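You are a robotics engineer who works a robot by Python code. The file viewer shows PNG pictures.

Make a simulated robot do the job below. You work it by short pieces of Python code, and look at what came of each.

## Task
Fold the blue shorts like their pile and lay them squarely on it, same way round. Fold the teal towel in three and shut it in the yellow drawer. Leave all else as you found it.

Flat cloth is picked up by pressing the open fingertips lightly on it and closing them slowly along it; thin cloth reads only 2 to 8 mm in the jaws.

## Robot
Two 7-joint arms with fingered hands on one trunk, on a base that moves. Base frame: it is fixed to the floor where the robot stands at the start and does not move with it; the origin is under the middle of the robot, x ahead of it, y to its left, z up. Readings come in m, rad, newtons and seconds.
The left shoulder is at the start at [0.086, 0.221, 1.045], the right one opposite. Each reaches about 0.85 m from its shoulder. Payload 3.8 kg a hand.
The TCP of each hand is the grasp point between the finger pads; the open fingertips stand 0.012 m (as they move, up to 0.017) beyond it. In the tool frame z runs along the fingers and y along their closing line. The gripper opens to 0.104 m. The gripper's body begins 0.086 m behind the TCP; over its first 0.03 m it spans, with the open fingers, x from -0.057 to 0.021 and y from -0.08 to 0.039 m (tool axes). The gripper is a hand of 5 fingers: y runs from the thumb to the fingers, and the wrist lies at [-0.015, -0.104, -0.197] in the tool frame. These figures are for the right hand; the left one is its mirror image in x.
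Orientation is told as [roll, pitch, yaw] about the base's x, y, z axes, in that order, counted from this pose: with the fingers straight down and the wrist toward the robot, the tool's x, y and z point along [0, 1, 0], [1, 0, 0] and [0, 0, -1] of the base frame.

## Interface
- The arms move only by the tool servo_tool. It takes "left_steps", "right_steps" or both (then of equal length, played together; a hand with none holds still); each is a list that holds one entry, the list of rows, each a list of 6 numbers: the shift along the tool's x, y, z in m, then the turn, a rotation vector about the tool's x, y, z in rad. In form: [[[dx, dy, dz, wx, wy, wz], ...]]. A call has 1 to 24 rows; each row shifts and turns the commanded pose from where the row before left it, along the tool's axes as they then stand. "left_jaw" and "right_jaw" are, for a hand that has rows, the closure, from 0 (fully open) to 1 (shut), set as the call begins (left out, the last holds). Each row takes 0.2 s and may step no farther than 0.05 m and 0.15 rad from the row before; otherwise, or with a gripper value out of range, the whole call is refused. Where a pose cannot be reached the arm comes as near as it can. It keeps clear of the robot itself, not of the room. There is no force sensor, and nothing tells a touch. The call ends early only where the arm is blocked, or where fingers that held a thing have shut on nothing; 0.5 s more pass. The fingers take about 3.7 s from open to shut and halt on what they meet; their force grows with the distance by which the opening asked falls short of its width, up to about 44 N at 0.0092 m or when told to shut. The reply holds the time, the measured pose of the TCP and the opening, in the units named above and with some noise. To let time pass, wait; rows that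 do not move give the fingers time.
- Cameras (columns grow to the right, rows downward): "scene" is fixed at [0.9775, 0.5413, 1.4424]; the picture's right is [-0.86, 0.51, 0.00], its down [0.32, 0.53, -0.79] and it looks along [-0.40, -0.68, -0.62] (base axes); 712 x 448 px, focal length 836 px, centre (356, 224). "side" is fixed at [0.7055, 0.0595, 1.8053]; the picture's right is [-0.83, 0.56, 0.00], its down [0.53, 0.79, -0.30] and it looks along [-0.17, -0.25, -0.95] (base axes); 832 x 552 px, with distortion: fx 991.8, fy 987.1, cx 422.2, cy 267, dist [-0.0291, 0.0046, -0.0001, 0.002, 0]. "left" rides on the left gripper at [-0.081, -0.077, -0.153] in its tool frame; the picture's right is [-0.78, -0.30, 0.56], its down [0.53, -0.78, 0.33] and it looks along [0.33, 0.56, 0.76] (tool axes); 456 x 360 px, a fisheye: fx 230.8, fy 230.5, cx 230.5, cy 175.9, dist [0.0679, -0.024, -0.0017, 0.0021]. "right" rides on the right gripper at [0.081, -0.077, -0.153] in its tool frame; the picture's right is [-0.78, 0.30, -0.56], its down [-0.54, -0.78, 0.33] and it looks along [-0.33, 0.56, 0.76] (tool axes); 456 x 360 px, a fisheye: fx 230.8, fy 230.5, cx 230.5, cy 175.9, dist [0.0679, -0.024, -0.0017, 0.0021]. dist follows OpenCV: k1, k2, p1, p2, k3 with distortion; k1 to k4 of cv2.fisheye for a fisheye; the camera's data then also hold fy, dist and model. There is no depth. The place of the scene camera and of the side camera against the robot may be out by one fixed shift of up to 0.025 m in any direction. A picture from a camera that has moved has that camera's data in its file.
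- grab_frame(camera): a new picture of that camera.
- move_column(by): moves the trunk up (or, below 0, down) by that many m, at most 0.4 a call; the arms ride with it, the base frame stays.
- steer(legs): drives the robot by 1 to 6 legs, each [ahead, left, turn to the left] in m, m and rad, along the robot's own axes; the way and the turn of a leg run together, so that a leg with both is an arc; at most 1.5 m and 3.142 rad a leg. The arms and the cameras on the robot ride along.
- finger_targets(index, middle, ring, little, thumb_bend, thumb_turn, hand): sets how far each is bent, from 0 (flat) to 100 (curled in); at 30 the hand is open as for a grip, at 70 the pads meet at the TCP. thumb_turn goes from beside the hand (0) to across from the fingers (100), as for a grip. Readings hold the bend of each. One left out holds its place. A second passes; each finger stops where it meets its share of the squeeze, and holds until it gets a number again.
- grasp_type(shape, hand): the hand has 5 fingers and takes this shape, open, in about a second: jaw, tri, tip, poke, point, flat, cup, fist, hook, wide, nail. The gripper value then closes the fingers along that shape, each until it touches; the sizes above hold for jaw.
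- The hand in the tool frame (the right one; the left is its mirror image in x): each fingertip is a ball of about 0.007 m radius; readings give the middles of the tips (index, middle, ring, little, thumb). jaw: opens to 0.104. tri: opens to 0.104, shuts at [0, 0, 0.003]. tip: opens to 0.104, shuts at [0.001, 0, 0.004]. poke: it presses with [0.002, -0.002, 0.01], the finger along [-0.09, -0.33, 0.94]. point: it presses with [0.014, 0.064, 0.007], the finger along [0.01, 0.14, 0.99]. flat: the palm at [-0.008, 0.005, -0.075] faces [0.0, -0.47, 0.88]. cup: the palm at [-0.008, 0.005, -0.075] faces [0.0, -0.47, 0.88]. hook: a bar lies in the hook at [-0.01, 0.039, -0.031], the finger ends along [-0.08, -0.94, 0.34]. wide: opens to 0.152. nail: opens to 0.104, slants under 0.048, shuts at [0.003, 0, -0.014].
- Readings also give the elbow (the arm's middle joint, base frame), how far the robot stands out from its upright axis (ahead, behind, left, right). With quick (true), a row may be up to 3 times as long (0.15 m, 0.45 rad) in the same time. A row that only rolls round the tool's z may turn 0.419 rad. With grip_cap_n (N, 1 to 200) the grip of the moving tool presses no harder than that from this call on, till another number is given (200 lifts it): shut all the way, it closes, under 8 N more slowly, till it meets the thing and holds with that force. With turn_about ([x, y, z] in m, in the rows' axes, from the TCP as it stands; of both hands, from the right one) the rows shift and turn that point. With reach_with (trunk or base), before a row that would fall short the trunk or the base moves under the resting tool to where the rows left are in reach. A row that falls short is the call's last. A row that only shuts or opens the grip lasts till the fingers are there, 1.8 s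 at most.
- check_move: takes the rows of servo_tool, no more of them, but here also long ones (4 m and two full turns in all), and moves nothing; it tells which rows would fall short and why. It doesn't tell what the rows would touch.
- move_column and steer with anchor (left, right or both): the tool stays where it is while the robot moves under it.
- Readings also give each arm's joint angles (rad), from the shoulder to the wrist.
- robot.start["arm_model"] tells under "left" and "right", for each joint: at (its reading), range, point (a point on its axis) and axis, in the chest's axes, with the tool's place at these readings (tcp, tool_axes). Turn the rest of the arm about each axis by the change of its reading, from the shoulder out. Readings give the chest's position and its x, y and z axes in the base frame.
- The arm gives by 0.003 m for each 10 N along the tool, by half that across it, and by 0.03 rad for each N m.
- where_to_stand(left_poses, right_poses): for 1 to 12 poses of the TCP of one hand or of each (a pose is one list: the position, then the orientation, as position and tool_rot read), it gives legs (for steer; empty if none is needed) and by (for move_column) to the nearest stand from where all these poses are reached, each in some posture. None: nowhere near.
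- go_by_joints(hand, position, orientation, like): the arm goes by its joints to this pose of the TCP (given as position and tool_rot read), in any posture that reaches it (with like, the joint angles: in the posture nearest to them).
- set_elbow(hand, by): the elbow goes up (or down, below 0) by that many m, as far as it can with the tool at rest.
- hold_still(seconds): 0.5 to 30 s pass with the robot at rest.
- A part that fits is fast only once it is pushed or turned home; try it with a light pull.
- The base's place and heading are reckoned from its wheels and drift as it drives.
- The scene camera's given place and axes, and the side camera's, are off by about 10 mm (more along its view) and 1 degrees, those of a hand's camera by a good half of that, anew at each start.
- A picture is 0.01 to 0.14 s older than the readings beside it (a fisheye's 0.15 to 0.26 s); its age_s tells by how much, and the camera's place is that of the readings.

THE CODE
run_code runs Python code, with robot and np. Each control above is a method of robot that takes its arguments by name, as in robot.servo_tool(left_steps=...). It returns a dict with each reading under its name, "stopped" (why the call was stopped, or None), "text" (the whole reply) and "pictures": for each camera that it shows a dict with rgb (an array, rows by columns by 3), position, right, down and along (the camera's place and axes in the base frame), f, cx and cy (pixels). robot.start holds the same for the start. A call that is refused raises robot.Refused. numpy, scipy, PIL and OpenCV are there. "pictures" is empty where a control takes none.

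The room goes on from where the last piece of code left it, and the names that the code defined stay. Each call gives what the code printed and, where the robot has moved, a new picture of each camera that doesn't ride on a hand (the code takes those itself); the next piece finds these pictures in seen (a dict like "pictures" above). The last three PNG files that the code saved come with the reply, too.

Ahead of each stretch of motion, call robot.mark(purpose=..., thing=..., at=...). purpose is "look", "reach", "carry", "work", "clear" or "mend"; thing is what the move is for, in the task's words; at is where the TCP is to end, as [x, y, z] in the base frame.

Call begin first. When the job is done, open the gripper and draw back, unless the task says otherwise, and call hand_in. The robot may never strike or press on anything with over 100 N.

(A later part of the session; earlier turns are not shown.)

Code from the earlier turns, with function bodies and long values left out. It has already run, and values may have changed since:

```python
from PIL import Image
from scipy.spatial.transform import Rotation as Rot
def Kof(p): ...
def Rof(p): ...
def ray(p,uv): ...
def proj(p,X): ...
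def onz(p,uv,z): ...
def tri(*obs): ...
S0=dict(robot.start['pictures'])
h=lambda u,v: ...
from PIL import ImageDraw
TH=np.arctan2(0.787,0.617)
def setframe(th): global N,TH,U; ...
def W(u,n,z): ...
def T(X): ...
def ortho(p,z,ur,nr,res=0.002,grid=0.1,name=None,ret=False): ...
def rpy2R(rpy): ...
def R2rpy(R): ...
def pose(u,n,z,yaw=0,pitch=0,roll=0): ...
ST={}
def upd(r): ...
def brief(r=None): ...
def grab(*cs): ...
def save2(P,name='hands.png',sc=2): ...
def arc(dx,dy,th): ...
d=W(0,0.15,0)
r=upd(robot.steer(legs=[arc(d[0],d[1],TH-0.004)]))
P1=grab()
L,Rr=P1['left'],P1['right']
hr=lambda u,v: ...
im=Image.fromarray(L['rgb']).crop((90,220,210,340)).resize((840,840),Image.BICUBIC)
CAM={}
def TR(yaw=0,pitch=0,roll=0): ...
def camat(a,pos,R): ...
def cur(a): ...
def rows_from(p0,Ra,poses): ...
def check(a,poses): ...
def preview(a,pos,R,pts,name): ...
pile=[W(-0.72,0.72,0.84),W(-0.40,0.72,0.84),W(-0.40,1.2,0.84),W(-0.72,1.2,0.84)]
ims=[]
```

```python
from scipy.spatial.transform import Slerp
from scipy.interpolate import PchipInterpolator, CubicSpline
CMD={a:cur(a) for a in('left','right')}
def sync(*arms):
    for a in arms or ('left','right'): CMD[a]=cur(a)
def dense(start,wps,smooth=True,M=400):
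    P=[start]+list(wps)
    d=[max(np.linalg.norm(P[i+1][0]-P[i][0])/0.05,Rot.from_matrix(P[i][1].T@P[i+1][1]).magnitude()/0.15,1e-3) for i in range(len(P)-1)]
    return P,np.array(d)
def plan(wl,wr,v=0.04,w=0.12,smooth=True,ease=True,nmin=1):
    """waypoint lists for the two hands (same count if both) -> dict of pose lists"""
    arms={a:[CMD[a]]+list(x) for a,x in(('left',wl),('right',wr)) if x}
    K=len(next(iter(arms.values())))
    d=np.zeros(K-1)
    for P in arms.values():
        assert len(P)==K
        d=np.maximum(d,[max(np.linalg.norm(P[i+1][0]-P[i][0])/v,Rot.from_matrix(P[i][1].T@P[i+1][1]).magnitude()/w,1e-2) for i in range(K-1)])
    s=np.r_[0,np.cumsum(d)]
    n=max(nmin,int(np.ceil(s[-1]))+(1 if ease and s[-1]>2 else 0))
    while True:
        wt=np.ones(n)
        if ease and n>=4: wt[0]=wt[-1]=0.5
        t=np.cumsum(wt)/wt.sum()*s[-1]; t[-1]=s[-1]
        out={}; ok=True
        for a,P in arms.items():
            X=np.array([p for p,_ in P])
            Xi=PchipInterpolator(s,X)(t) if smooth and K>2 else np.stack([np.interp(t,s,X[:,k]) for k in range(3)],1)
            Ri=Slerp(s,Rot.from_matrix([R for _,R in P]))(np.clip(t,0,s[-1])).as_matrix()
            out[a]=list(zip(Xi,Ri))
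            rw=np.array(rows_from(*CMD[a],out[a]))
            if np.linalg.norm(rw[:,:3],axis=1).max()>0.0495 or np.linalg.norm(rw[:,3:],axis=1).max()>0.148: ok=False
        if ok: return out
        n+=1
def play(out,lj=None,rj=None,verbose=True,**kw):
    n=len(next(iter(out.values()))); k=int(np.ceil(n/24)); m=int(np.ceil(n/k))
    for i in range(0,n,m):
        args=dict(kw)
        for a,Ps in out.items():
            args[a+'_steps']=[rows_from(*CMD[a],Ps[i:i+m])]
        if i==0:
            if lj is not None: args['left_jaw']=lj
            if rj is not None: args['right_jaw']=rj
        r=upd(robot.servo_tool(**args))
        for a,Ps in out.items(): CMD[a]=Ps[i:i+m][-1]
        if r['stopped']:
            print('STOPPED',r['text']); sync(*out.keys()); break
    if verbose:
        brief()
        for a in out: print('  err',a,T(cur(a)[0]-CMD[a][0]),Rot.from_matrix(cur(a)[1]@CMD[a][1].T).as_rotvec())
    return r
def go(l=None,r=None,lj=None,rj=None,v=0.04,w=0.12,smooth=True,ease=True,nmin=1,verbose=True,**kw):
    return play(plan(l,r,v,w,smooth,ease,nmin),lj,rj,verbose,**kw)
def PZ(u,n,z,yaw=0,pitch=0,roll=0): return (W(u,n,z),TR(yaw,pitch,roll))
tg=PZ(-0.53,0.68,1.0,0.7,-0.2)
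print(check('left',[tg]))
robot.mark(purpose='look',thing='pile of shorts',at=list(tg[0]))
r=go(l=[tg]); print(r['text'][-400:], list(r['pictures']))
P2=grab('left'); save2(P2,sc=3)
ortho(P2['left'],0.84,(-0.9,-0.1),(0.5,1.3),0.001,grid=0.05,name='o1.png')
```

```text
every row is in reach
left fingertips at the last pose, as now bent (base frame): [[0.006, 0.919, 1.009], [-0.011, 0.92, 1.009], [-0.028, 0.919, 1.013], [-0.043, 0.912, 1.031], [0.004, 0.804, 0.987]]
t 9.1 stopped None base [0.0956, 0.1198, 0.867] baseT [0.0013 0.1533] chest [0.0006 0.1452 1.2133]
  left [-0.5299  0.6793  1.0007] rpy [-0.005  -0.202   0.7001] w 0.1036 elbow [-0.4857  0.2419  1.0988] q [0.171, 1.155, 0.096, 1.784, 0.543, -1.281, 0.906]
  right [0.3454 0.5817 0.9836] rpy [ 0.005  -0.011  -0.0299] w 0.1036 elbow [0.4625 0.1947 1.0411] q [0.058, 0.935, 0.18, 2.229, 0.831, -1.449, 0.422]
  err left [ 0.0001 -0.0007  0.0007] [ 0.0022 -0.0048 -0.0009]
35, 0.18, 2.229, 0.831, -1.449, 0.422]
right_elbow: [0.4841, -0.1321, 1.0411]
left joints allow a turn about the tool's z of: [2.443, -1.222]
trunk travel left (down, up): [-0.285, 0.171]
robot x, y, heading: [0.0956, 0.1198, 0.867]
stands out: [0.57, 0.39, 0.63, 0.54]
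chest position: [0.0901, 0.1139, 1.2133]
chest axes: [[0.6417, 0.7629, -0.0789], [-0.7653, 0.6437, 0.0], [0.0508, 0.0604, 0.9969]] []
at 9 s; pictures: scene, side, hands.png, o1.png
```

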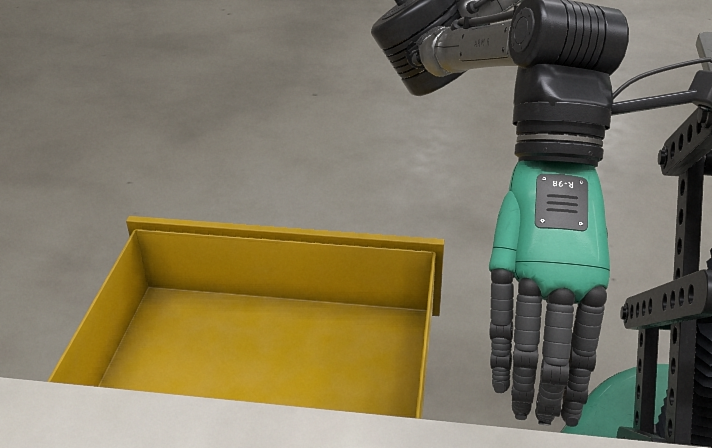

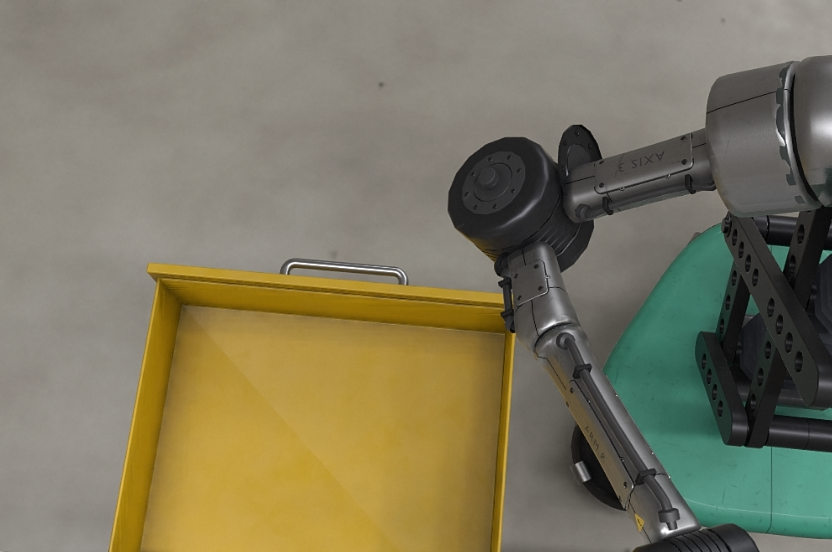

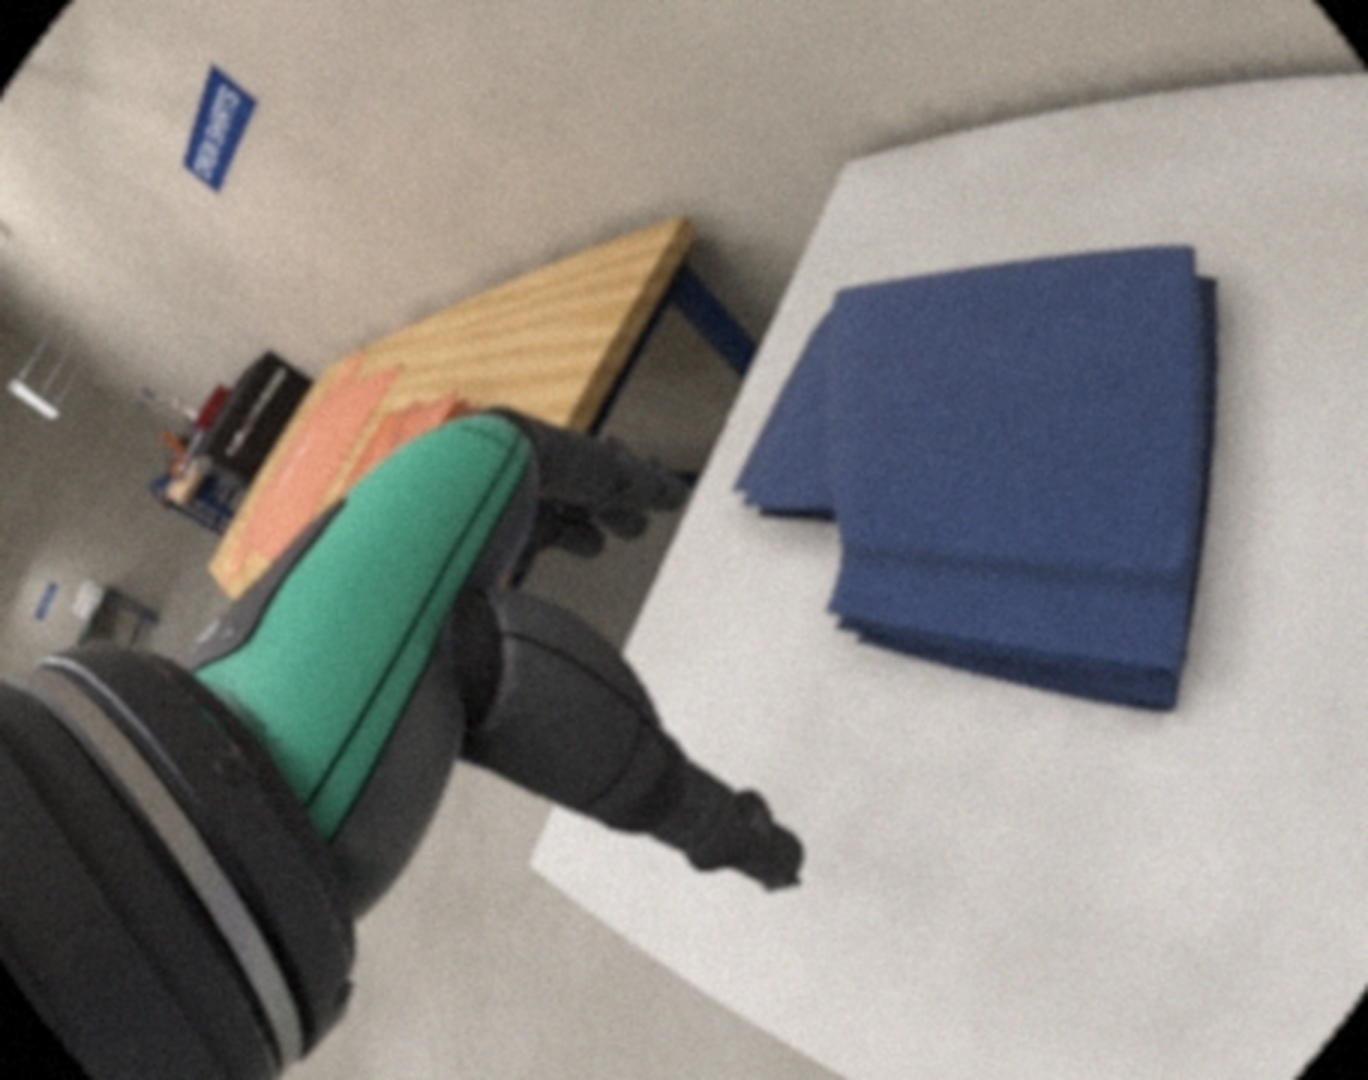

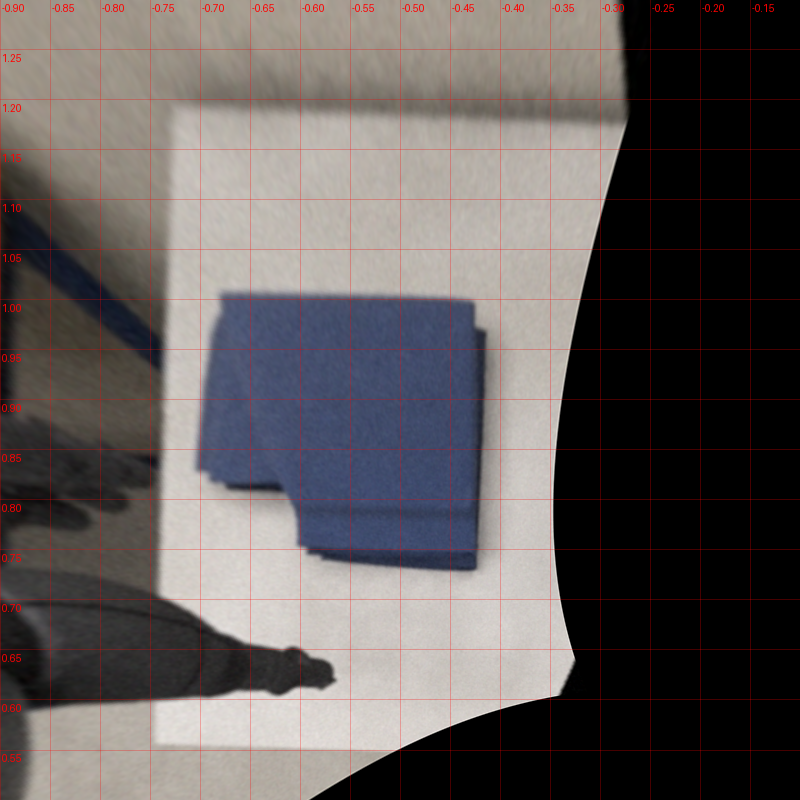

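```python
def avg(c,n=8):
    ps=[robot.grab_frame(camera=c)['pictures'][c] for _ in range(n)]
    p=dict(ps[-1]); p['rgb']=np.mean([q['rgb'] for q in ps],0).round().astype(np.uint8)
    for k in('position','right','down','along'): p[k]=np.mean([q[k] for q in ps],0)
    return p
P2['left']=avg('left',10)
def crop(p,box,sc,name,gain=1.0,ticks=10):
    a=np.clip(p['rgb'].astype(float)*gain,0,255).astype(np.uint8)
    I=Image.fromarray(a).crop(box).resize(((box[2]-box[0])*sc,(box[3]-box[1])*sc),Image.BICUBIC)
    d=ImageDraw.Draw(I,'RGBA')
    if ticks:
        for x in range(-(-box[0]//ticks)*ticks,box[2],ticks):
            X=(x-box[0]+.5)*sc; d.line([(X,0),(X,I.size[1])],fill=(255,255,0,45)); d.text((X+1,0),str(x),fill=(255,0,0,255))
        for y in range(-(-box[1]//ticks)*ticks,box[3],ticks):
            Y=(y-box[1]+.5)*sc; d.line([(0,Y),(I.size[0],Y)],fill=(255,255,0,45)); d.text((0,Y+1),str(y),fill=(255,0,0,255))
    I.save(name); return I
crop(P2['left'],(235,70,420,250),6,'c.png',1.8)
crop(P1['left'],(110,240,190,330),10,'c2.png',1.5)
print(robot.grab_frame(camera='left')['text'][:200])
```

```text
taken
at 9 s; pictures: c.png, c2.png
```

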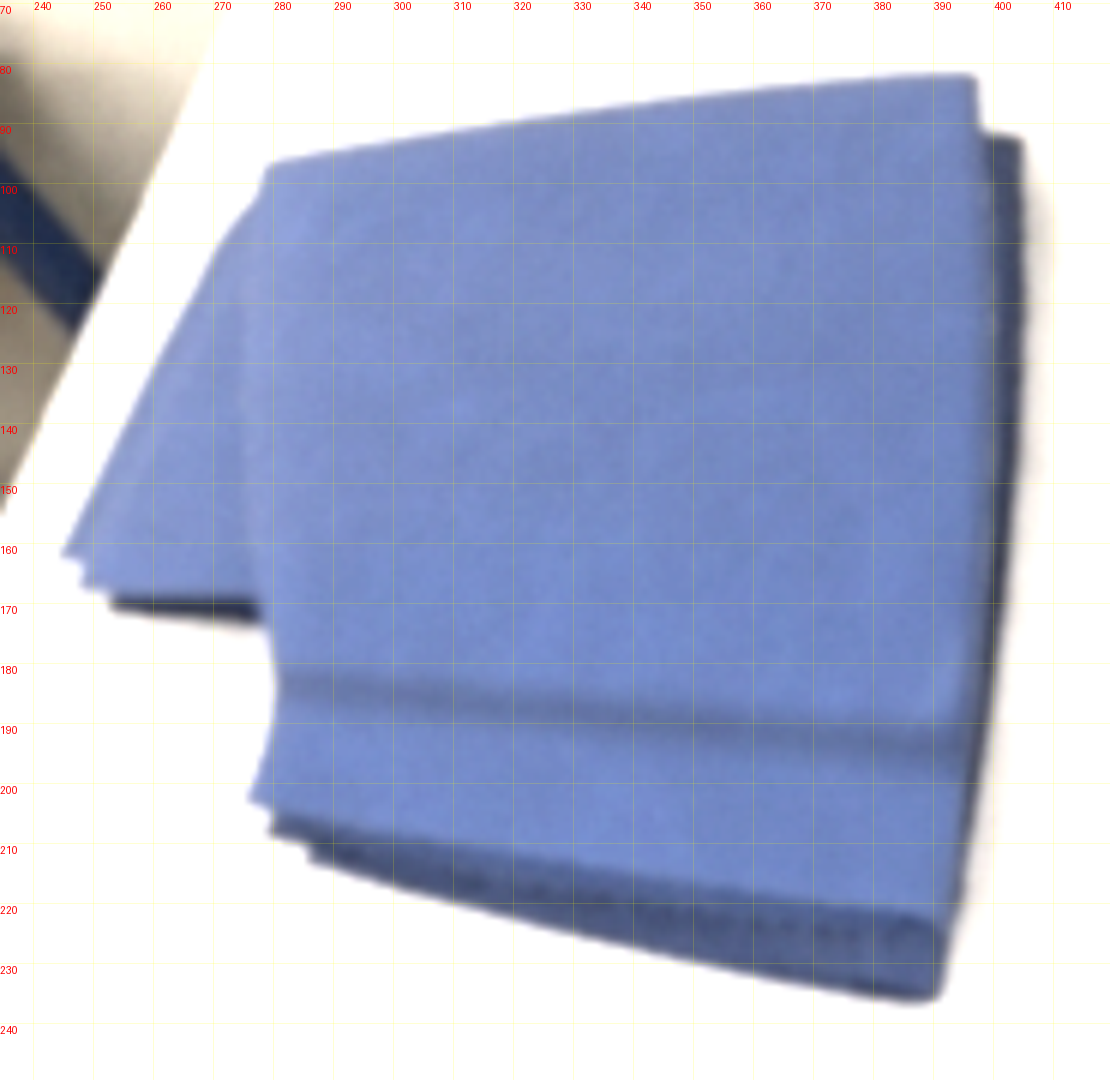

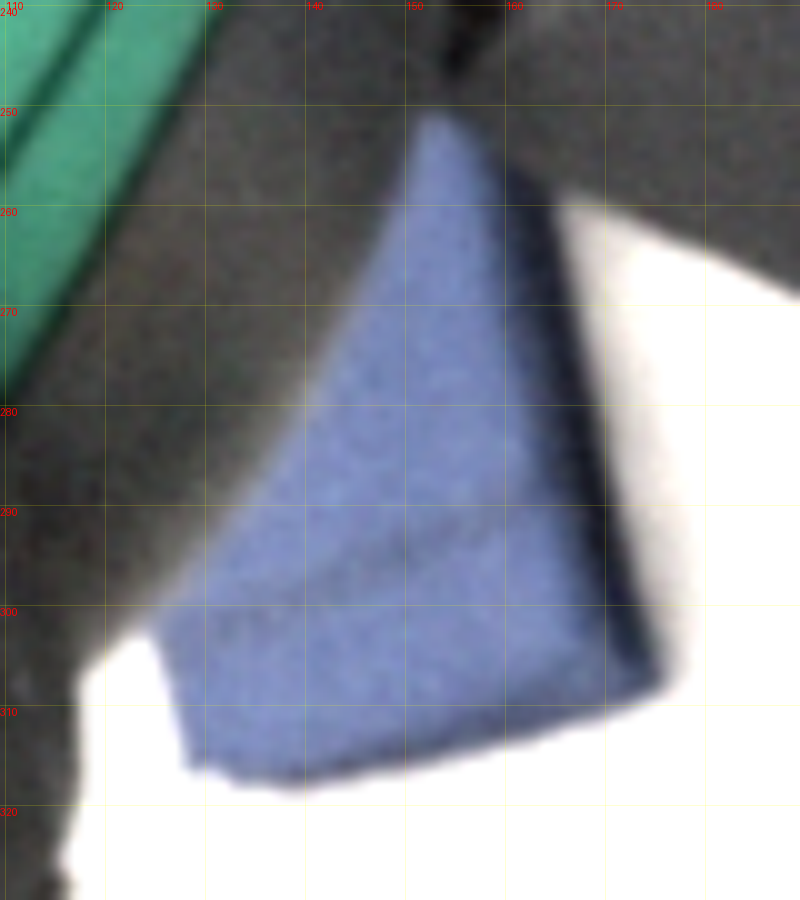

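```python
A,B=P1['left'],P2['left']
for nm,a,b in [('waist left top',(128,316.5),(275.7,202.7)),('waist right bottom',(176.5,308),(391,236)),('waist right top',(169,304.5),(391,223.5)),('seam right',(165,288.5),(395,194.5)),('table corner',None,None)]:
    if a: X,e=tri((A,a),(B,b)); print(nm,T(X),e)
for z in (0.83,0.84,0.85):
    print(z); print(T(onz(B,[(275.7,202.7),(391,223.5),(397.5,82),(279,96.5),(244.7,162),(281,183),(395,194.5)],z))[:,:2])
ZT=0.815
for c,pts in(('left',[h(457,245),h(697,74),h(724,334),h(509,669),h(799,544),h(873,497),h(603,186),h(469,490)]),('right',[hr(1365,92),hr(1094,107),hr(975,272),hr(1304,470),hr(1220,28),hr(1352,290)])):
    print(c);print(T(onz(P1[c],pts,0.818))[:,:2])
```

```text
waist left top [-0.6245  0.7687  0.8082] [0.0014, 0.0014]
waist right bottom [-0.4281  0.746   0.7919] [0.0011, 0.0011]
waist right top [-0.4292  0.757   0.8121] [0.0008, 0.0008]
seam right [-0.429   0.7986  0.813 ] [0.0002, 0.0002]
0.83
[[-0.6089  0.7594]
 [-0.4276  0.7504]
 [-0.4266  1.0093]
 [-0.6883  1.0185]
 [-0.7131  0.8379]
 [-0.6114  0.796 ]
 [-0.4274  0.7906]]
0.84
[[-0.6021  0.7558]
 [-0.4267  0.7471]
 [-0.4257  0.9975]
 [-0.6789  1.0064]
 [-0.7029  0.8318]
 [-0.6045  0.7912]
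 [-0.4265  0.786 ]]
0.85
[[-0.5953  0.7522]
 [-0.4258  0.7438]
 [-0.4249  0.9857]
 [-0.6695  0.9943]
 [-0.6926  0.8256]
 [-0.5976  0.7865]
 [-0.4257  0.7814]]
left
[[-0.098   1.0941]
 [ 0.27    1.0789]
 [ 0.0768  0.8041]
 [-0.2291  0.6373]
 [ 0.035   0.6288]
 [ 0.1012  0.6261]
 [ 0.0829  1.0221]
 [-0.2013  0.8105]]
right
[[0.2717 1.0992]
 [0.071  0.7976]
 [0.1059 0.6109]
 [0.3862 0.6098]
 [0.0767 1.0213]
 [0.3675 0.7854]]
at 9 s; pictures: none, as the robot has not moved
```

```python
P2['right']=avg('right',10)
def tipsW(a):
    p,R=cur(a); return p+np.array(ST[a+'_fingertips'])@R.T
ims=[]
for a,box in(('left',(160,130,300,310)),('right',(170,130,310,330))):
    p=P2[a]; sc=5
    I=crop(p,box,sc,'t.png',1.6); d=ImageDraw.Draw(I)
    X=tipsW(a); uv=proj(p,X); rad=0.007/np.linalg.norm(X-p['position'],axis=1)*231
    for (x,y),r_ in zip(uv,rad):
        x=(x-box[0]+.5)*sc;y=(y-box[1]+.5)*sc; d.ellipse([x-r_*sc,y-r_*sc,x+r_*sc,y+r_*sc],outline=(0,255,0))
    print(uv); I.save(a+'.png')
```

```text
[[218.7012 163.4451]
 [204.7138 171.2455]
 [189.0719 178.4455]
 [166.0782 182.5337]
 [254.4837 289.4209]]
[[241.8545 161.3993]
 [254.4428 170.8684]
 [269.1163 178.5264]
 [293.4996 182.3252]
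 [204.4155 286.4329]]
at 9 s; pictures: left.png, t.png, right.png
```

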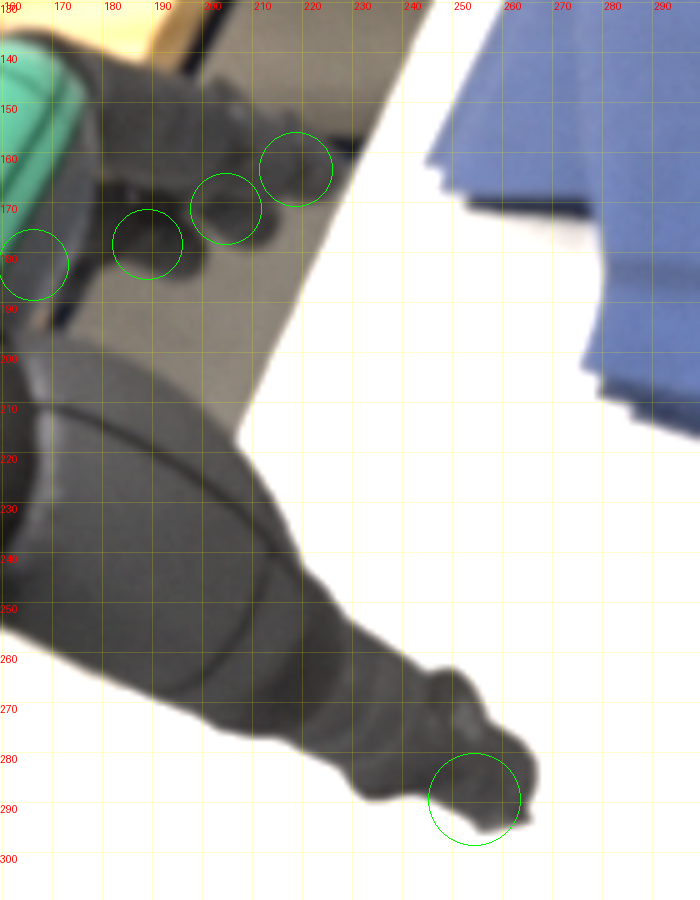

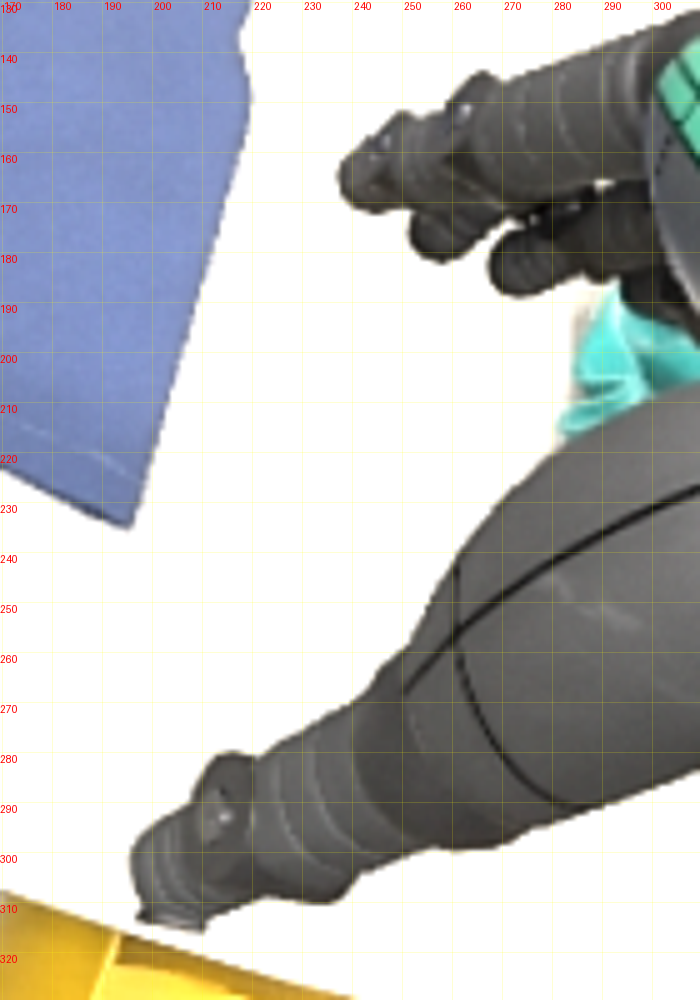

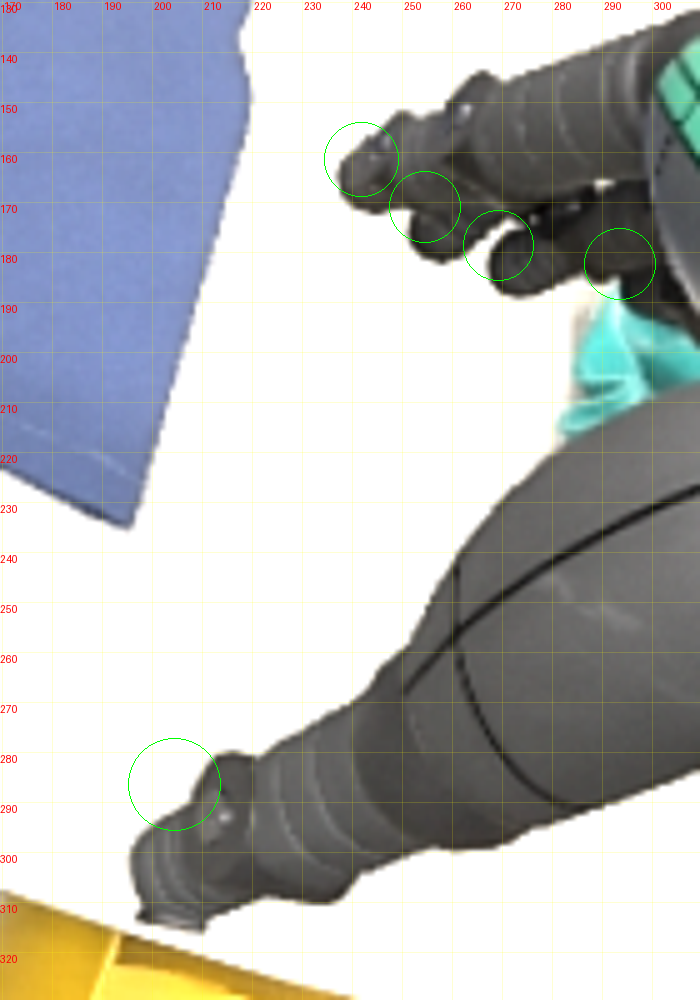

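```python
crop(P2['right'],(0,0,456,360),3,'a.png',1.0,20); crop(P1['left'],(0,0,456,360),3,'b.png',1.1,20); crop(S0['left'],(0,0,456,360),3,'c.png',1.0,20)
```

```text
at 9 s; pictures: a.png, b.png, c.png
```

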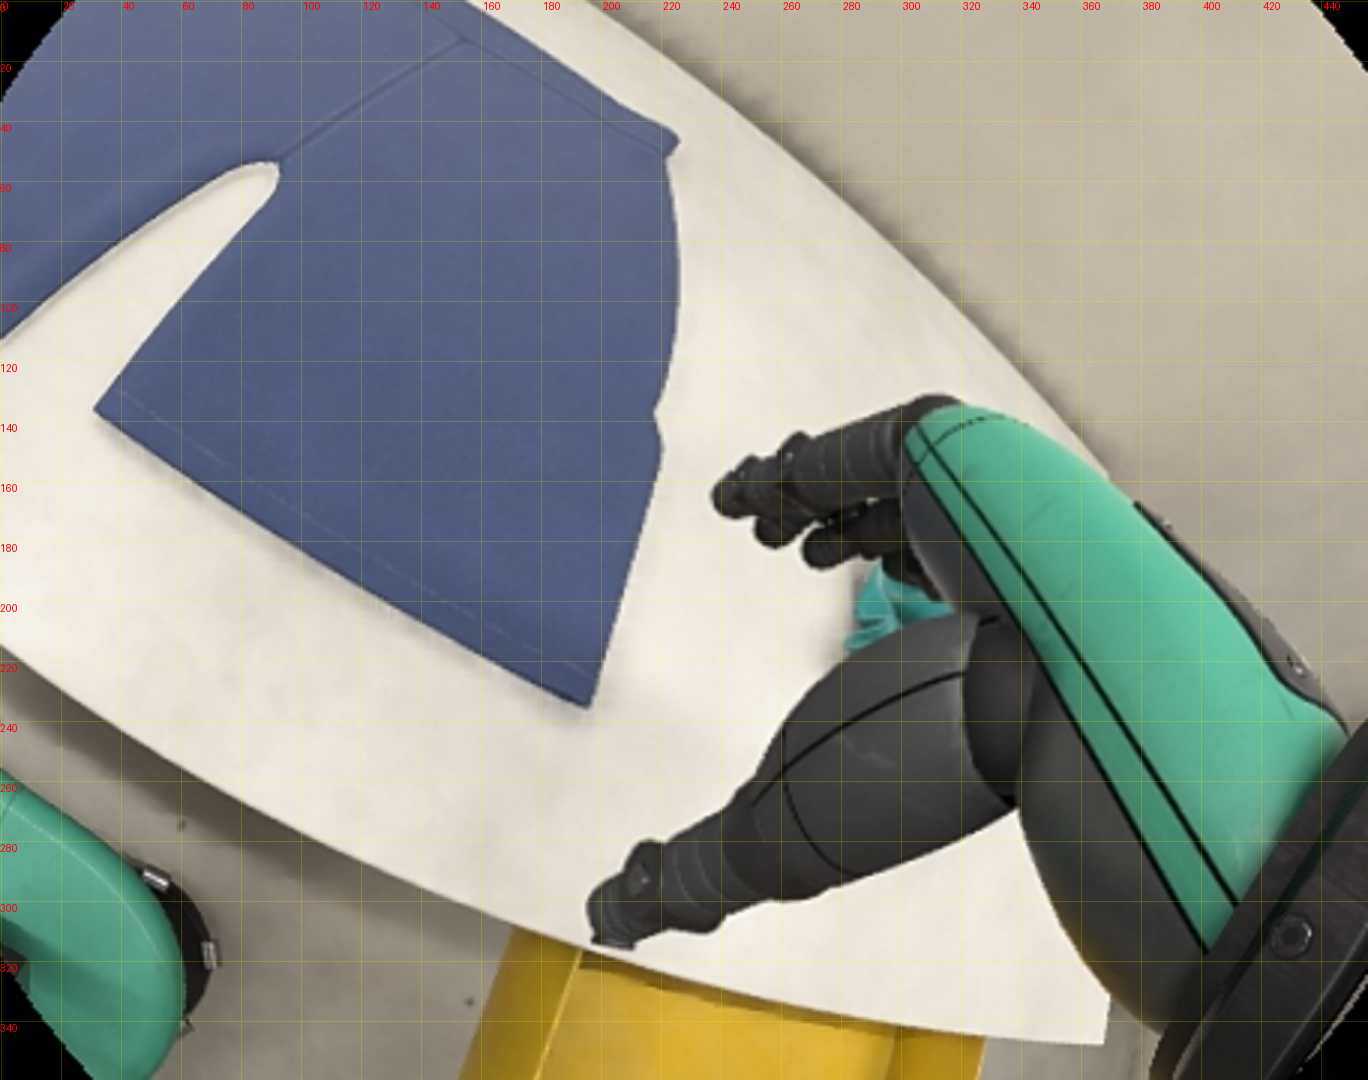

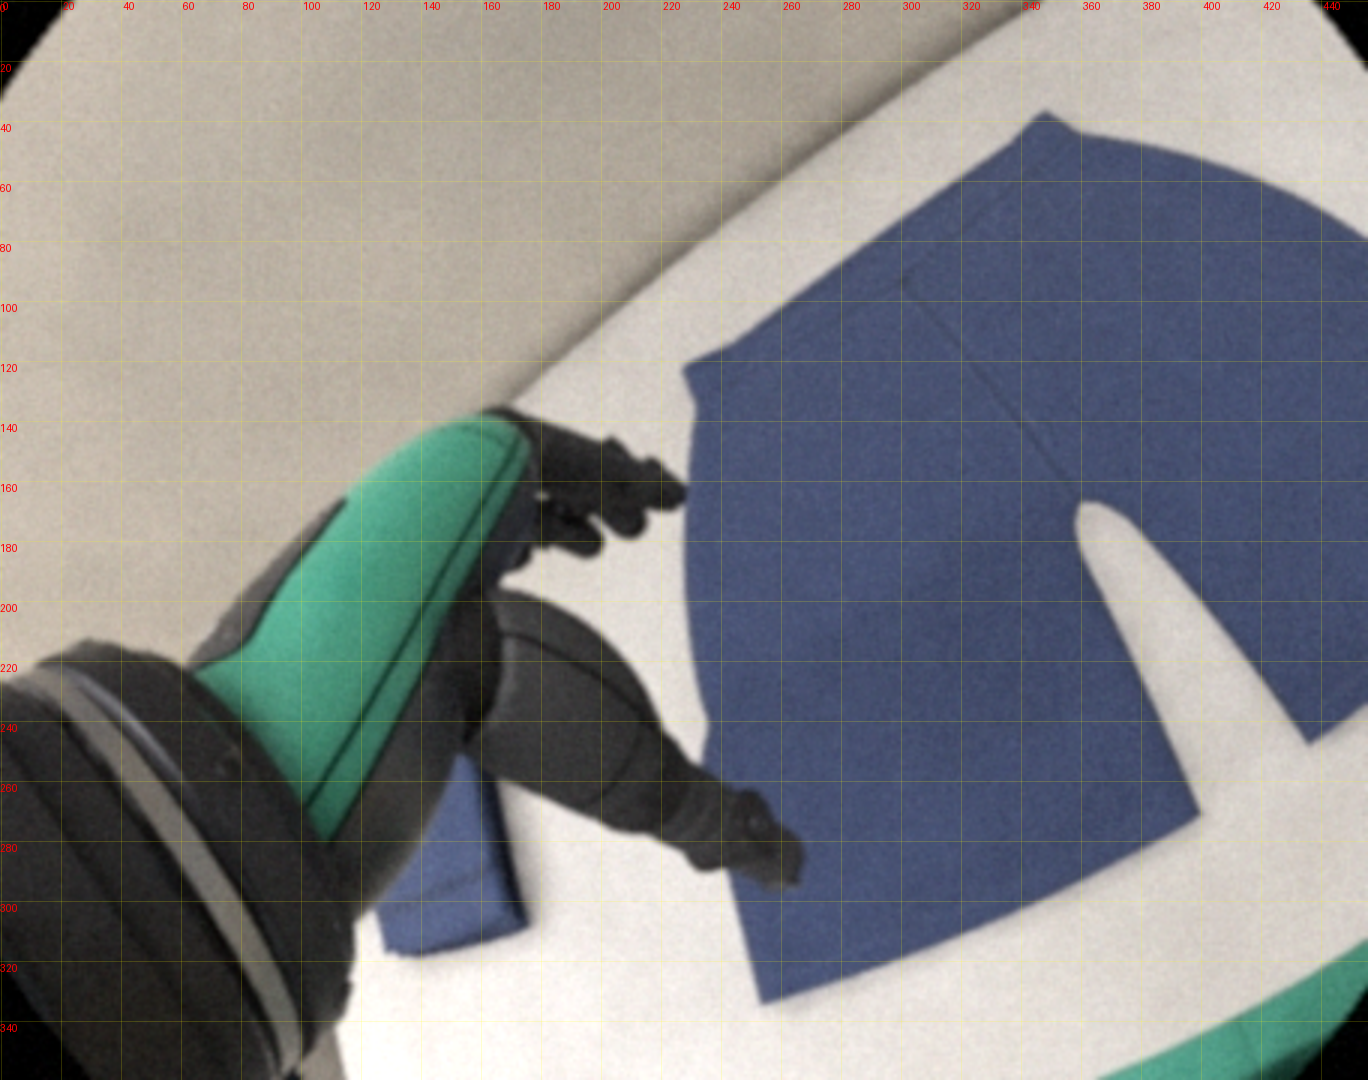

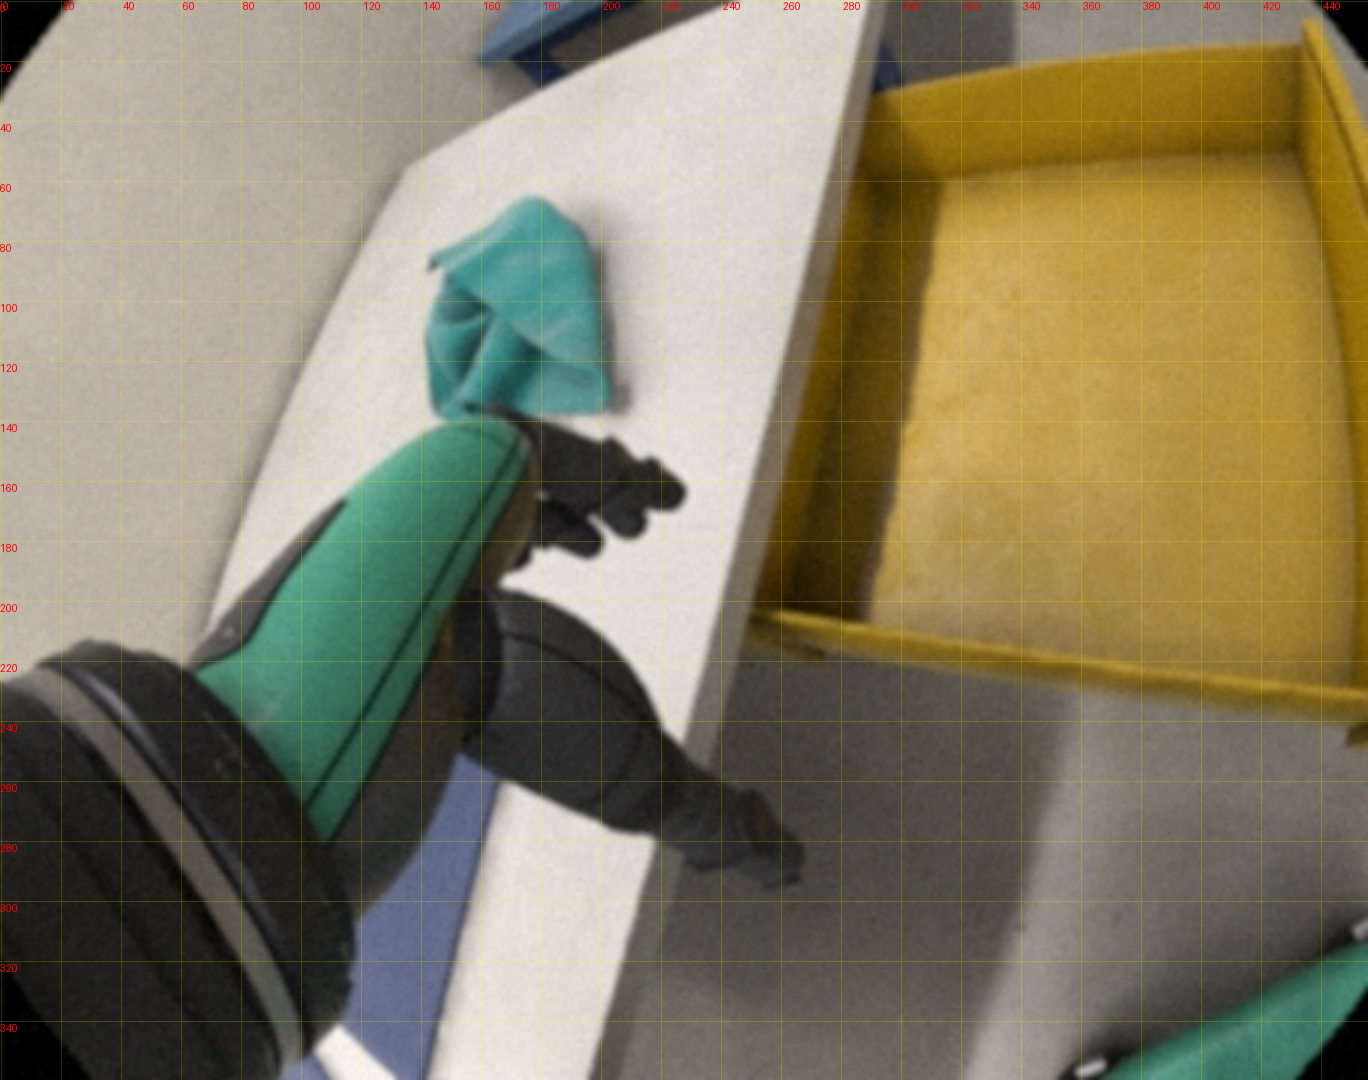

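```python
from scipy.optimize import least_squares
from scipy.ndimage import map_coordinates, gaussian_filter
def snap(p,pts,rad=3):
    g=gaussian_filter(p['rgb'].astype(float).mean(2),0.7); out=[]
    pts=np.array(pts,float)
    for i,q in enumerate(pts):
        t=pts[min(i+1,len(pts)-1)]-pts[max(i-1,0)]; t/=np.linalg.norm(t); nrm=np.array([-t[1],t[0]])
        s=np.arange(-rad,rad+.01,.1); prof=0
        for k in(-2,-1,0,1,2):
            Q=q+s[:,None]*nrm+k*t; prof=prof+map_coordinates(g,[Q[:,1],Q[:,0]],order=3,mode='nearest')
        out.append(q+s[np.argmax(np.abs(np.gradient(prof)))]*nrm)
    return np.array(out)
t3=lambda *pts:[((x+.5)/3-.5,(y+.5)/3-.5) for x,y in pts]
VIEWS={'S0l':('left',S0['left'],0),'S0r':('right',S0['right'],0),'scene':('scene',S0['scene'],0),'side':('side',S0['side'],0),
       'A':('left',P1['left'],1),'Rr':('right',P2['right'],1),'B':('left',P2['left'],1)}
EDG=[('Rr','n0',t3((20,661),(150,747),(300,833),(450,902),(650,968),(850,1017),(1050,1043))),
     ('Rr','n1',t3((610,17),(750,115),(900,247),(1040,392))),
     ('Rr','u1',t3((1109,1005),(1105,1035))),
     ('A','n1',t3((540,378),(700,243),(850,132),(1000,30))),
     ('A','n0',t3((1130,1067),(1240,1012),(1340,953))),
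     ('A','u0',t3((338,1040),(344,1070))),
     ('S0l','n0',t3((865,20),(812,230),(755,460),(700,690),(640,890),(595,1060))),
     ('S0l','n1',t3((385,205),(320,335),(260,470),(220,580))),
     ('S0l','u1',t3((440,148),(550,80),(690,14))),
     ('B','n1',t3((880,152),(1000,119),(1150,90),(1340,74))),
     ('B','u0',t3((835,190),(760,360),(665,560),(630,632),(545,832))),
     ('B','n0',t3((560,886),(700,990),(820,1065))),
     ('scene','n0',[(10,378),(200,397),(400,417),(600,437)])]
EDG=[(v,e,snap(VIEWS[v][1],p)) for v,e,p in EDG]
PTS={'crotch':[('A',t3((1082,502))[0]),('Rr',t3((277,163))[0])],
 'seam':[('A',t3((900,281))[0]),('Rr',t3((465,39))[0])],
 'innerR':[('A',t3((1308,746))[0]),('Rr',t3((93,409))[0]),('S0l',t3((338,1025))[0])],
 'waistR':[('A',t3((1046,110))[0]),('Rr',t3((679,137))[0])],
 'waistR2':[('A',t3((1080,132))[0]),('Rr',t3((666,158))[0])],
 'pwl':[('A',(128,316.5)),('B',(275.7,202.7))],'pwr':[('A',(176.5,308)),('B',(391,236))],
 'dfar':[('scene',(128,217)),('side',(149,264)),('S0r',h(565,163)),('S0l',t3((1312,17))[0])],
 'dnear':[('scene',(444,240)),('side',(527,297)),('S0r',h(45,200))],
 'dfloor':[('scene',(148,287)),('side',(183,305)),('S0l',t3((1298,152))[0])],
 'dfloor2':[('scene',(426,309)),('side',(504,334))],
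}
TIPOBS={'left':([[-0.006,0.0582,0.0035],[0.0112,0.0594,0.004],[0.028,0.060,-0.0004],[0.0003,-0.0596,0.0022]],[(221.5,163.5),(208.5,172.5),(194,178.5),(257.5,285.5)]),
 'right':([[0.006,0.0582,0.003],[-0.011,0.0588,0.004],[-0.0276,0.059,0.0],[0,-0.0594,0.0021]],[(244.5,164.8),(258,175),(273.8,182),(205,304)])}
def corr(p,d):
    q=dict(p); M=Rof(p); q['position']=p['position']+M.T@d[:3]
    q['right'],q['down'],q['along']=Rot.from_rotvec(d[3:6]).as_matrix()@M; return q
def worldshift(p,t,rv,c=None):
    q=dict(p); R=Rot.from_rotvec(rv).as_matrix(); c=p['position'] if c is None else c
    q['position']=c+R@(p['position']-c)+t; q['right'],q['down'],q['along']=Rof(p)@R.T; return q
cams=['left','right','scene','side']; 
def unpack(x):
    D={c:x[6*i:6*i+6] for i,c in enumerate(cams)}; k=24
    tab=dict(zip(['z','a','n0','n1','u0','u1'],x[k:k+6])); k+=6
    dr=x[k:k+3]; k+=3; V={}; pv={}
    for v,(c,p,st) in VIEWS.items():
        e=x[k:k+6]; k+=6; pv[v]=e
        q=worldshift(corr(p,D[c]),e[:3],e[3:])
        if st==0: q=worldshift(q,np.r_[dr[:2],0],[0,0,dr[2]],np.zeros(3))
        V[v]=q
    X={n:x[k+3*i:k+3*i+3] for i,n in enumerate(PTS)}
    return D,tab,dr,V,pv,X
def resid(x):
    D,tab,dr,V,pv,X=unpack(x); r=[]
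    for c in cams: r+=list(D[c][:3]/(0.006 if c in('left','right') else 0.015))+list(D[c][3:]/(0.01 if c in('left','right') else 0.017))
    r+=list(dr/[0.006,0.006,0.02])
    for v in pv: r+=list(pv[v][:3]/0.002)+list(pv[v][3:]/0.004)
    th=TH+tab['a']; n_=np.array([np.cos(th),np.sin(th),0]); u_=np.array([np.sin(th),-np.cos(th),0])
    for v,e,pts in EDG:
        p=V[v]; o=(n_ if e[0]=='n' else u_)*tab[e]+[0,0,tab['z']]; dv=u_ if e[0]=='n' else n_
        nr=np.cross(o-p['position'],dv); nr/=np.linalg.norm(nr); r+=list(ray(p,pts)@nr*p['f']/0.6)
    for n,obs in PTS.items():
        for v,uv in obs: r+=list((proj(V[v],X[n])[0]-uv)/(1.2 if v not in('scene','side') else 2))
    for n in('crotch','seam','innerR'): r.append((X[n][2]-tab['z']-0.004)/0.003)
    r.append((X['pwr'][2]-tab['z']-0.003)/0.004)
    for a,(P,uv) in TIPOBS.items():
        q=corr(camat(a,np.zeros(3),np.eye(3)),D[a]); r+=list(((proj(q,P)-uv)/1.5).ravel())
    return np.array(r)
x0=np.r_[np.zeros(24),0.805,0,0.5,1.22,-0.76,1.0,np.zeros(3+6*len(VIEWS)),np.concatenate([tri(*[(VIEWS[v][1],uv) for v,uv in o])[0] for o in PTS.values()])]
sol=least_squares(resid,x0,loss='soft_l1'); D,tab,dr,V,pv,X=unpack(sol.x)
cov=np.linalg.inv(sol.jac.T@sol.jac); print('cost',sol.cost,len(sol.fun)); print(D,tab,dr,np.sqrt(np.diag(cov))[24:33]); print({k:T(v) for k,v in X.items()}); print(pv); print(sol.fun.round(1))
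```

```text
cost 49.46169869472128 194
{'left': array([-0.0029, -0.0022, -0.0076,  0.0063,  0.0023,  0.0069]), 'right': array([-0.0011, -0.0049,  0.0169,  0.0035,  0.0024, -0.0095]), 'scene': array([-0.0052,  0.0049,  0.0068, -0.0055, -0.0007, -0.0096]), 'side': array([-0.0026,  0.0077, -0.    ,  0.0038,  0.0046, -0.0009])} {'z': np.float64(0.8002674160259924), 'a': np.float64(-0.021935185695635923), 'n0': np.float64(0.5168188988707698), 'n1': np.float64(1.254369411894469), 'u0': np.float64(-0.8080642481708658), 'u1': np.float64(0.9797174990162475)} [-0.0031  0.0089 -0.0094] [0.0036 0.0038 0.0018 0.0074 0.0059 0.0113 0.0057 0.0074 0.0058]
{'crotch': array([0.0776, 0.8124, 0.8051]), 'seam': array([0.0806, 1.0432, 0.8047]), 'innerR': array([0.1076, 0.625 , 0.8065]), 'waistR': array([0.2762, 1.0939, 0.8145]), 'waistR2': array([0.2777, 1.0538, 0.8118]), 'pwl': array([-0.6167,  0.7603,  0.8218]), 'pwr': array([-0.4243,  0.7408,  0.8035]), 'dfar': array([0.8433, 0.1853, 0.7692]), 'dnear': array([0.4286, 0.1956, 0.771 ]), 'dfloor': array([0.8305, 0.1986, 0.6572]), 'dfloor2': array([0.4448, 0.2124, 0.6653])}
{'S0l': array([ 0.0006,  0.0009,  0.0012,  0.0004, -0.0025,  0.0008]), 'S0r': array([-0.0012, -0.0003, -0.0006,  0.    ,  0.0019, -0.0009]), 'scene': array([ 0.0001, -0.0001, -0.0001, -0.0004, -0.0001, -0.0003]), 'side': array([ 0.0001,  0.0001, -0.    ,  0.    , -0.0003,  0.    ]), 'A': array([ 0.0006,  0.0004,  0.0001,  0.0008, -0.0001,  0.0008]), 'Rr': array([ 0.0002, -0.0002, -0.0013,  0.0003,  0.0007, -0.001 ]), 'B': array([-0.0005, -0.0007,  0.0007, -0.0016,  0.0004,  0.0006])}
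[-0.5 -0.4 -1.3  0.6  0.2  0.7 -0.2 -0.8  2.8  0.4  0.2 -0.9 -0.3  0.3  0.5 -0.3 -0.  -0.6 -0.2  0.5 -0.   0.2  0.3 -0.1 -0.5  1.5 -0.5  0.3  0.5
  0.6  0.1 -0.6  0.2 -0.6 -0.2 -0.3  0.   0.5 -0.2  0.  -0.  -0.1 -0.1 -0.  -0.1  0.1  0.  -0.   0.  -0.1  0.   0.3  0.2  0.1  0.2 -0.   0.2  0.1
 -0.1 -0.7  0.1  0.2 -0.2 -0.2 -0.4  0.4 -0.4  0.1  0.1 -0.2 -0.1  0.1 -0.1  0.1 -0.1 -0.1 -0.1 -0.1  0.1  0.5  0.4  0.3  0.1 -0.2  0.  -0.2 -0.
 -0.1  0.1 -0.   0.2 -0.4 -0.3  0.   0.3  0.   1.   0.  -0.1 -0.1 -0.2 -0.4  0.  -0.3 -0.2 -0.1  0.1  0.4  0.3 -0.6 -0.2  0.   0.4 -0.1 -0.1 -0.1
 -0.   0.   0.1 -0.  -0.2  0.1  0.2  0.3 -0.1 -0.  -0.   0.2  0.1 -0.5  0.6 -0.4 22.  18.4 -0.  -0.1 -0.1  0.   0.  -0.2 -0.2  0.1  0.1  0.1  0.
 -0.1  0.  -0.  -0.   0.   0.3 -0.3  0.   0.5  0.   0.7 -0.3 -0.4 -0.5 -0.1  0.   0.1 -0.2  0.   0.2 -0.  -0.1 -0.5 -0.7  0.2 -0.   0.   0.  -0.
  0.3  0.1  0.7  0.1  0.5  0.1  0.5 -0.3  0.2  0.2 -0.3  0.1 -0.  -0.4  0.1 -0.5  0.2  0.1 -0.1 -0. ]
at 9 s; pictures: none, as the robot has not moved
```

```python
PTS['innerR']=PTS['innerR'][:2]
sol=least_squares(resid,sol.x,loss='soft_l1'); D,tab,dr,V,pv,X=unpack(sol.x); print(sol.cost,D,tab,dr)
setframe(TH+tab['a']); ZT=float(tab['z']); print(TH,ZT)
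def shot(*cs,n=4): return {c:corr(avg(c,n),D[c]) for c in (cs or('left','right'))}
print({k:T(v) for k,v in X.items()})
for c,pts in(('A',t3((683,368),(696,408),(1046,110),(1080,132),(1082,502),(762,1004),(1200,814),(1308,746),(900,281),(709,722),(735,343),(1012,143),(880,231))),('Rr',t3((679,137),(666,158),(277,163),(93,409),(588,708),(465,39),(653,412)))):
    print(c);print(T(onz(V[c],pts,ZT+0.004))[:,:2])
for z in (0.82,0.825,0.83):
    print(z); print(T(onz(V['B'],[(275.7,202.7),(391,223.5),(397.5,82),(279,96.5),(244.7,162),(281,183),(395,194.5)],z))[:,:2].ravel())
print('bottom',T(onz(V['B'],[(286,213),(391,236),(405,92),(253,171)],ZT+0.003))[:,:2].ravel())
a=ortho(V['A'],ZT+.004,(-0.35,0.5),(0.5,1.2),0.001,ret=True); b=ortho(V['Rr'],ZT+.004,(-0.35,0.5),(0.5,1.2),0.001,ret=True)
a[:,430:]=b[:,430:]; Image.fromarray(a).save('o1.png')
ortho(V['B'],0.825,(-0.85,-0.3),(0.6,1.15),0.0007,grid=0.05,name='o2.png')
brief()
```

```text
8.498931598309012 {'left': array([-0.003 , -0.002 , -0.0069,  0.0058,  0.0018,  0.0053]), 'right': array([-0.0013, -0.0059,  0.0161,  0.0078,  0.0017, -0.0079]), 'scene': array([-0.005 ,  0.0033,  0.0077, -0.0041, -0.0008, -0.0095]), 'side': array([-0.0025,  0.0076,  0.0004,  0.004 ,  0.0043, -0.0008])} {'z': np.float64(0.8006859027431149), 'a': np.float64(-0.024103503775271224), 'n0': np.float64(0.5164920179376556), 'n1': np.float64(1.2511916916355343), 'u0': np.float64(-0.8087193232791982), 'u1': np.float64(0.9862786244219881)} [ 0.004   0.0034 -0.0118]
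0.8817907012141188 0.8006859027431149
{'crotch': array([0.0577, 0.8131, 0.8052]), 'seam': array([0.0557, 1.043 , 0.8047]), 'innerR': array([0.091 , 0.6261, 0.8051]), 'waistR': array([0.25  , 1.099 , 0.8136]), 'waistR2': array([0.2523, 1.059 , 0.8111]), 'pwl': array([-0.6348,  0.7457,  0.8216]), 'pwr': array([-0.4423,  0.7304,  0.8036]), 'dfar': array([0.8475, 0.2038, 0.7689]), 'dnear': array([0.4328, 0.2052, 0.7713]), 'dfloor': array([0.8343, 0.2171, 0.6574]), 'dfloor2': array([0.4488, 0.2224, 0.6657])}
A
[[-0.1358  1.1129]
 [-0.1404  1.0631]
 [ 0.2553  1.1082]
 [ 0.2555  1.0643]
 [ 0.058   0.813 ]
 [-0.2576  0.6261]
 [ 0.0234  0.6267]
 [ 0.0912  0.6259]
 [ 0.0556  1.0427]
 [-0.2254  0.8162]
 [-0.0838  1.0975]
 [ 0.2086  1.0979]
 [ 0.0715  1.1021]]
Rr
[[0.2502 1.1165]
 [0.2528 1.0716]
 [0.0569 0.8141]
 [0.0906 0.6264]
 [0.3731 0.628 ]
 [0.0557 1.0437]
 [0.3408 0.8172]]
0.82
[-0.6358  0.7459 -0.4443  0.7428 -0.452   1.0159 -0.7277  1.0157 -0.7479  0.825  -0.6396  0.7845 -0.4455  0.7853]
0.825
[-0.6324  0.7443 -0.4438  0.7412 -0.4514  1.01   -0.7228  1.0099 -0.7427  0.8221 -0.6361  0.7822 -0.445   0.783 ]
0.83
[-0.6289  0.7426 -0.4433  0.7396 -0.4508  1.0042 -0.7179  1.004  -0.7375  0.8192 -0.6326  0.7799 -0.4445  0.7807]
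bottom [-0.619   0.7359 -0.4423  0.7304 -0.4394  1.0046 -0.7303  0.813 ]
t 9.1 stopped None base [0.0956, 0.1198, 0.867] baseT [-0.0024  0.1533] chest [-0.0029  0.1452  1.2133]
  left [-0.5461  0.6663  1.0007] rpy [-0.005  -0.202   0.7242] w 0.1036 elbow [-0.4914  0.2301  1.0988] q [0.171, 1.155, 0.096, 1.784, 0.543, -1.281, 0.906]
  right [0.3313 0.5899 0.9836] rpy [ 0.005  -0.011  -0.0058] w 0.1036 elbow [0.4577 0.2058 1.0411] q [0.058, 0.935, 0.18, 2.229, 0.831, -1.449, 0.422]
at 9 s; pictures: o1.png, o2.png
```

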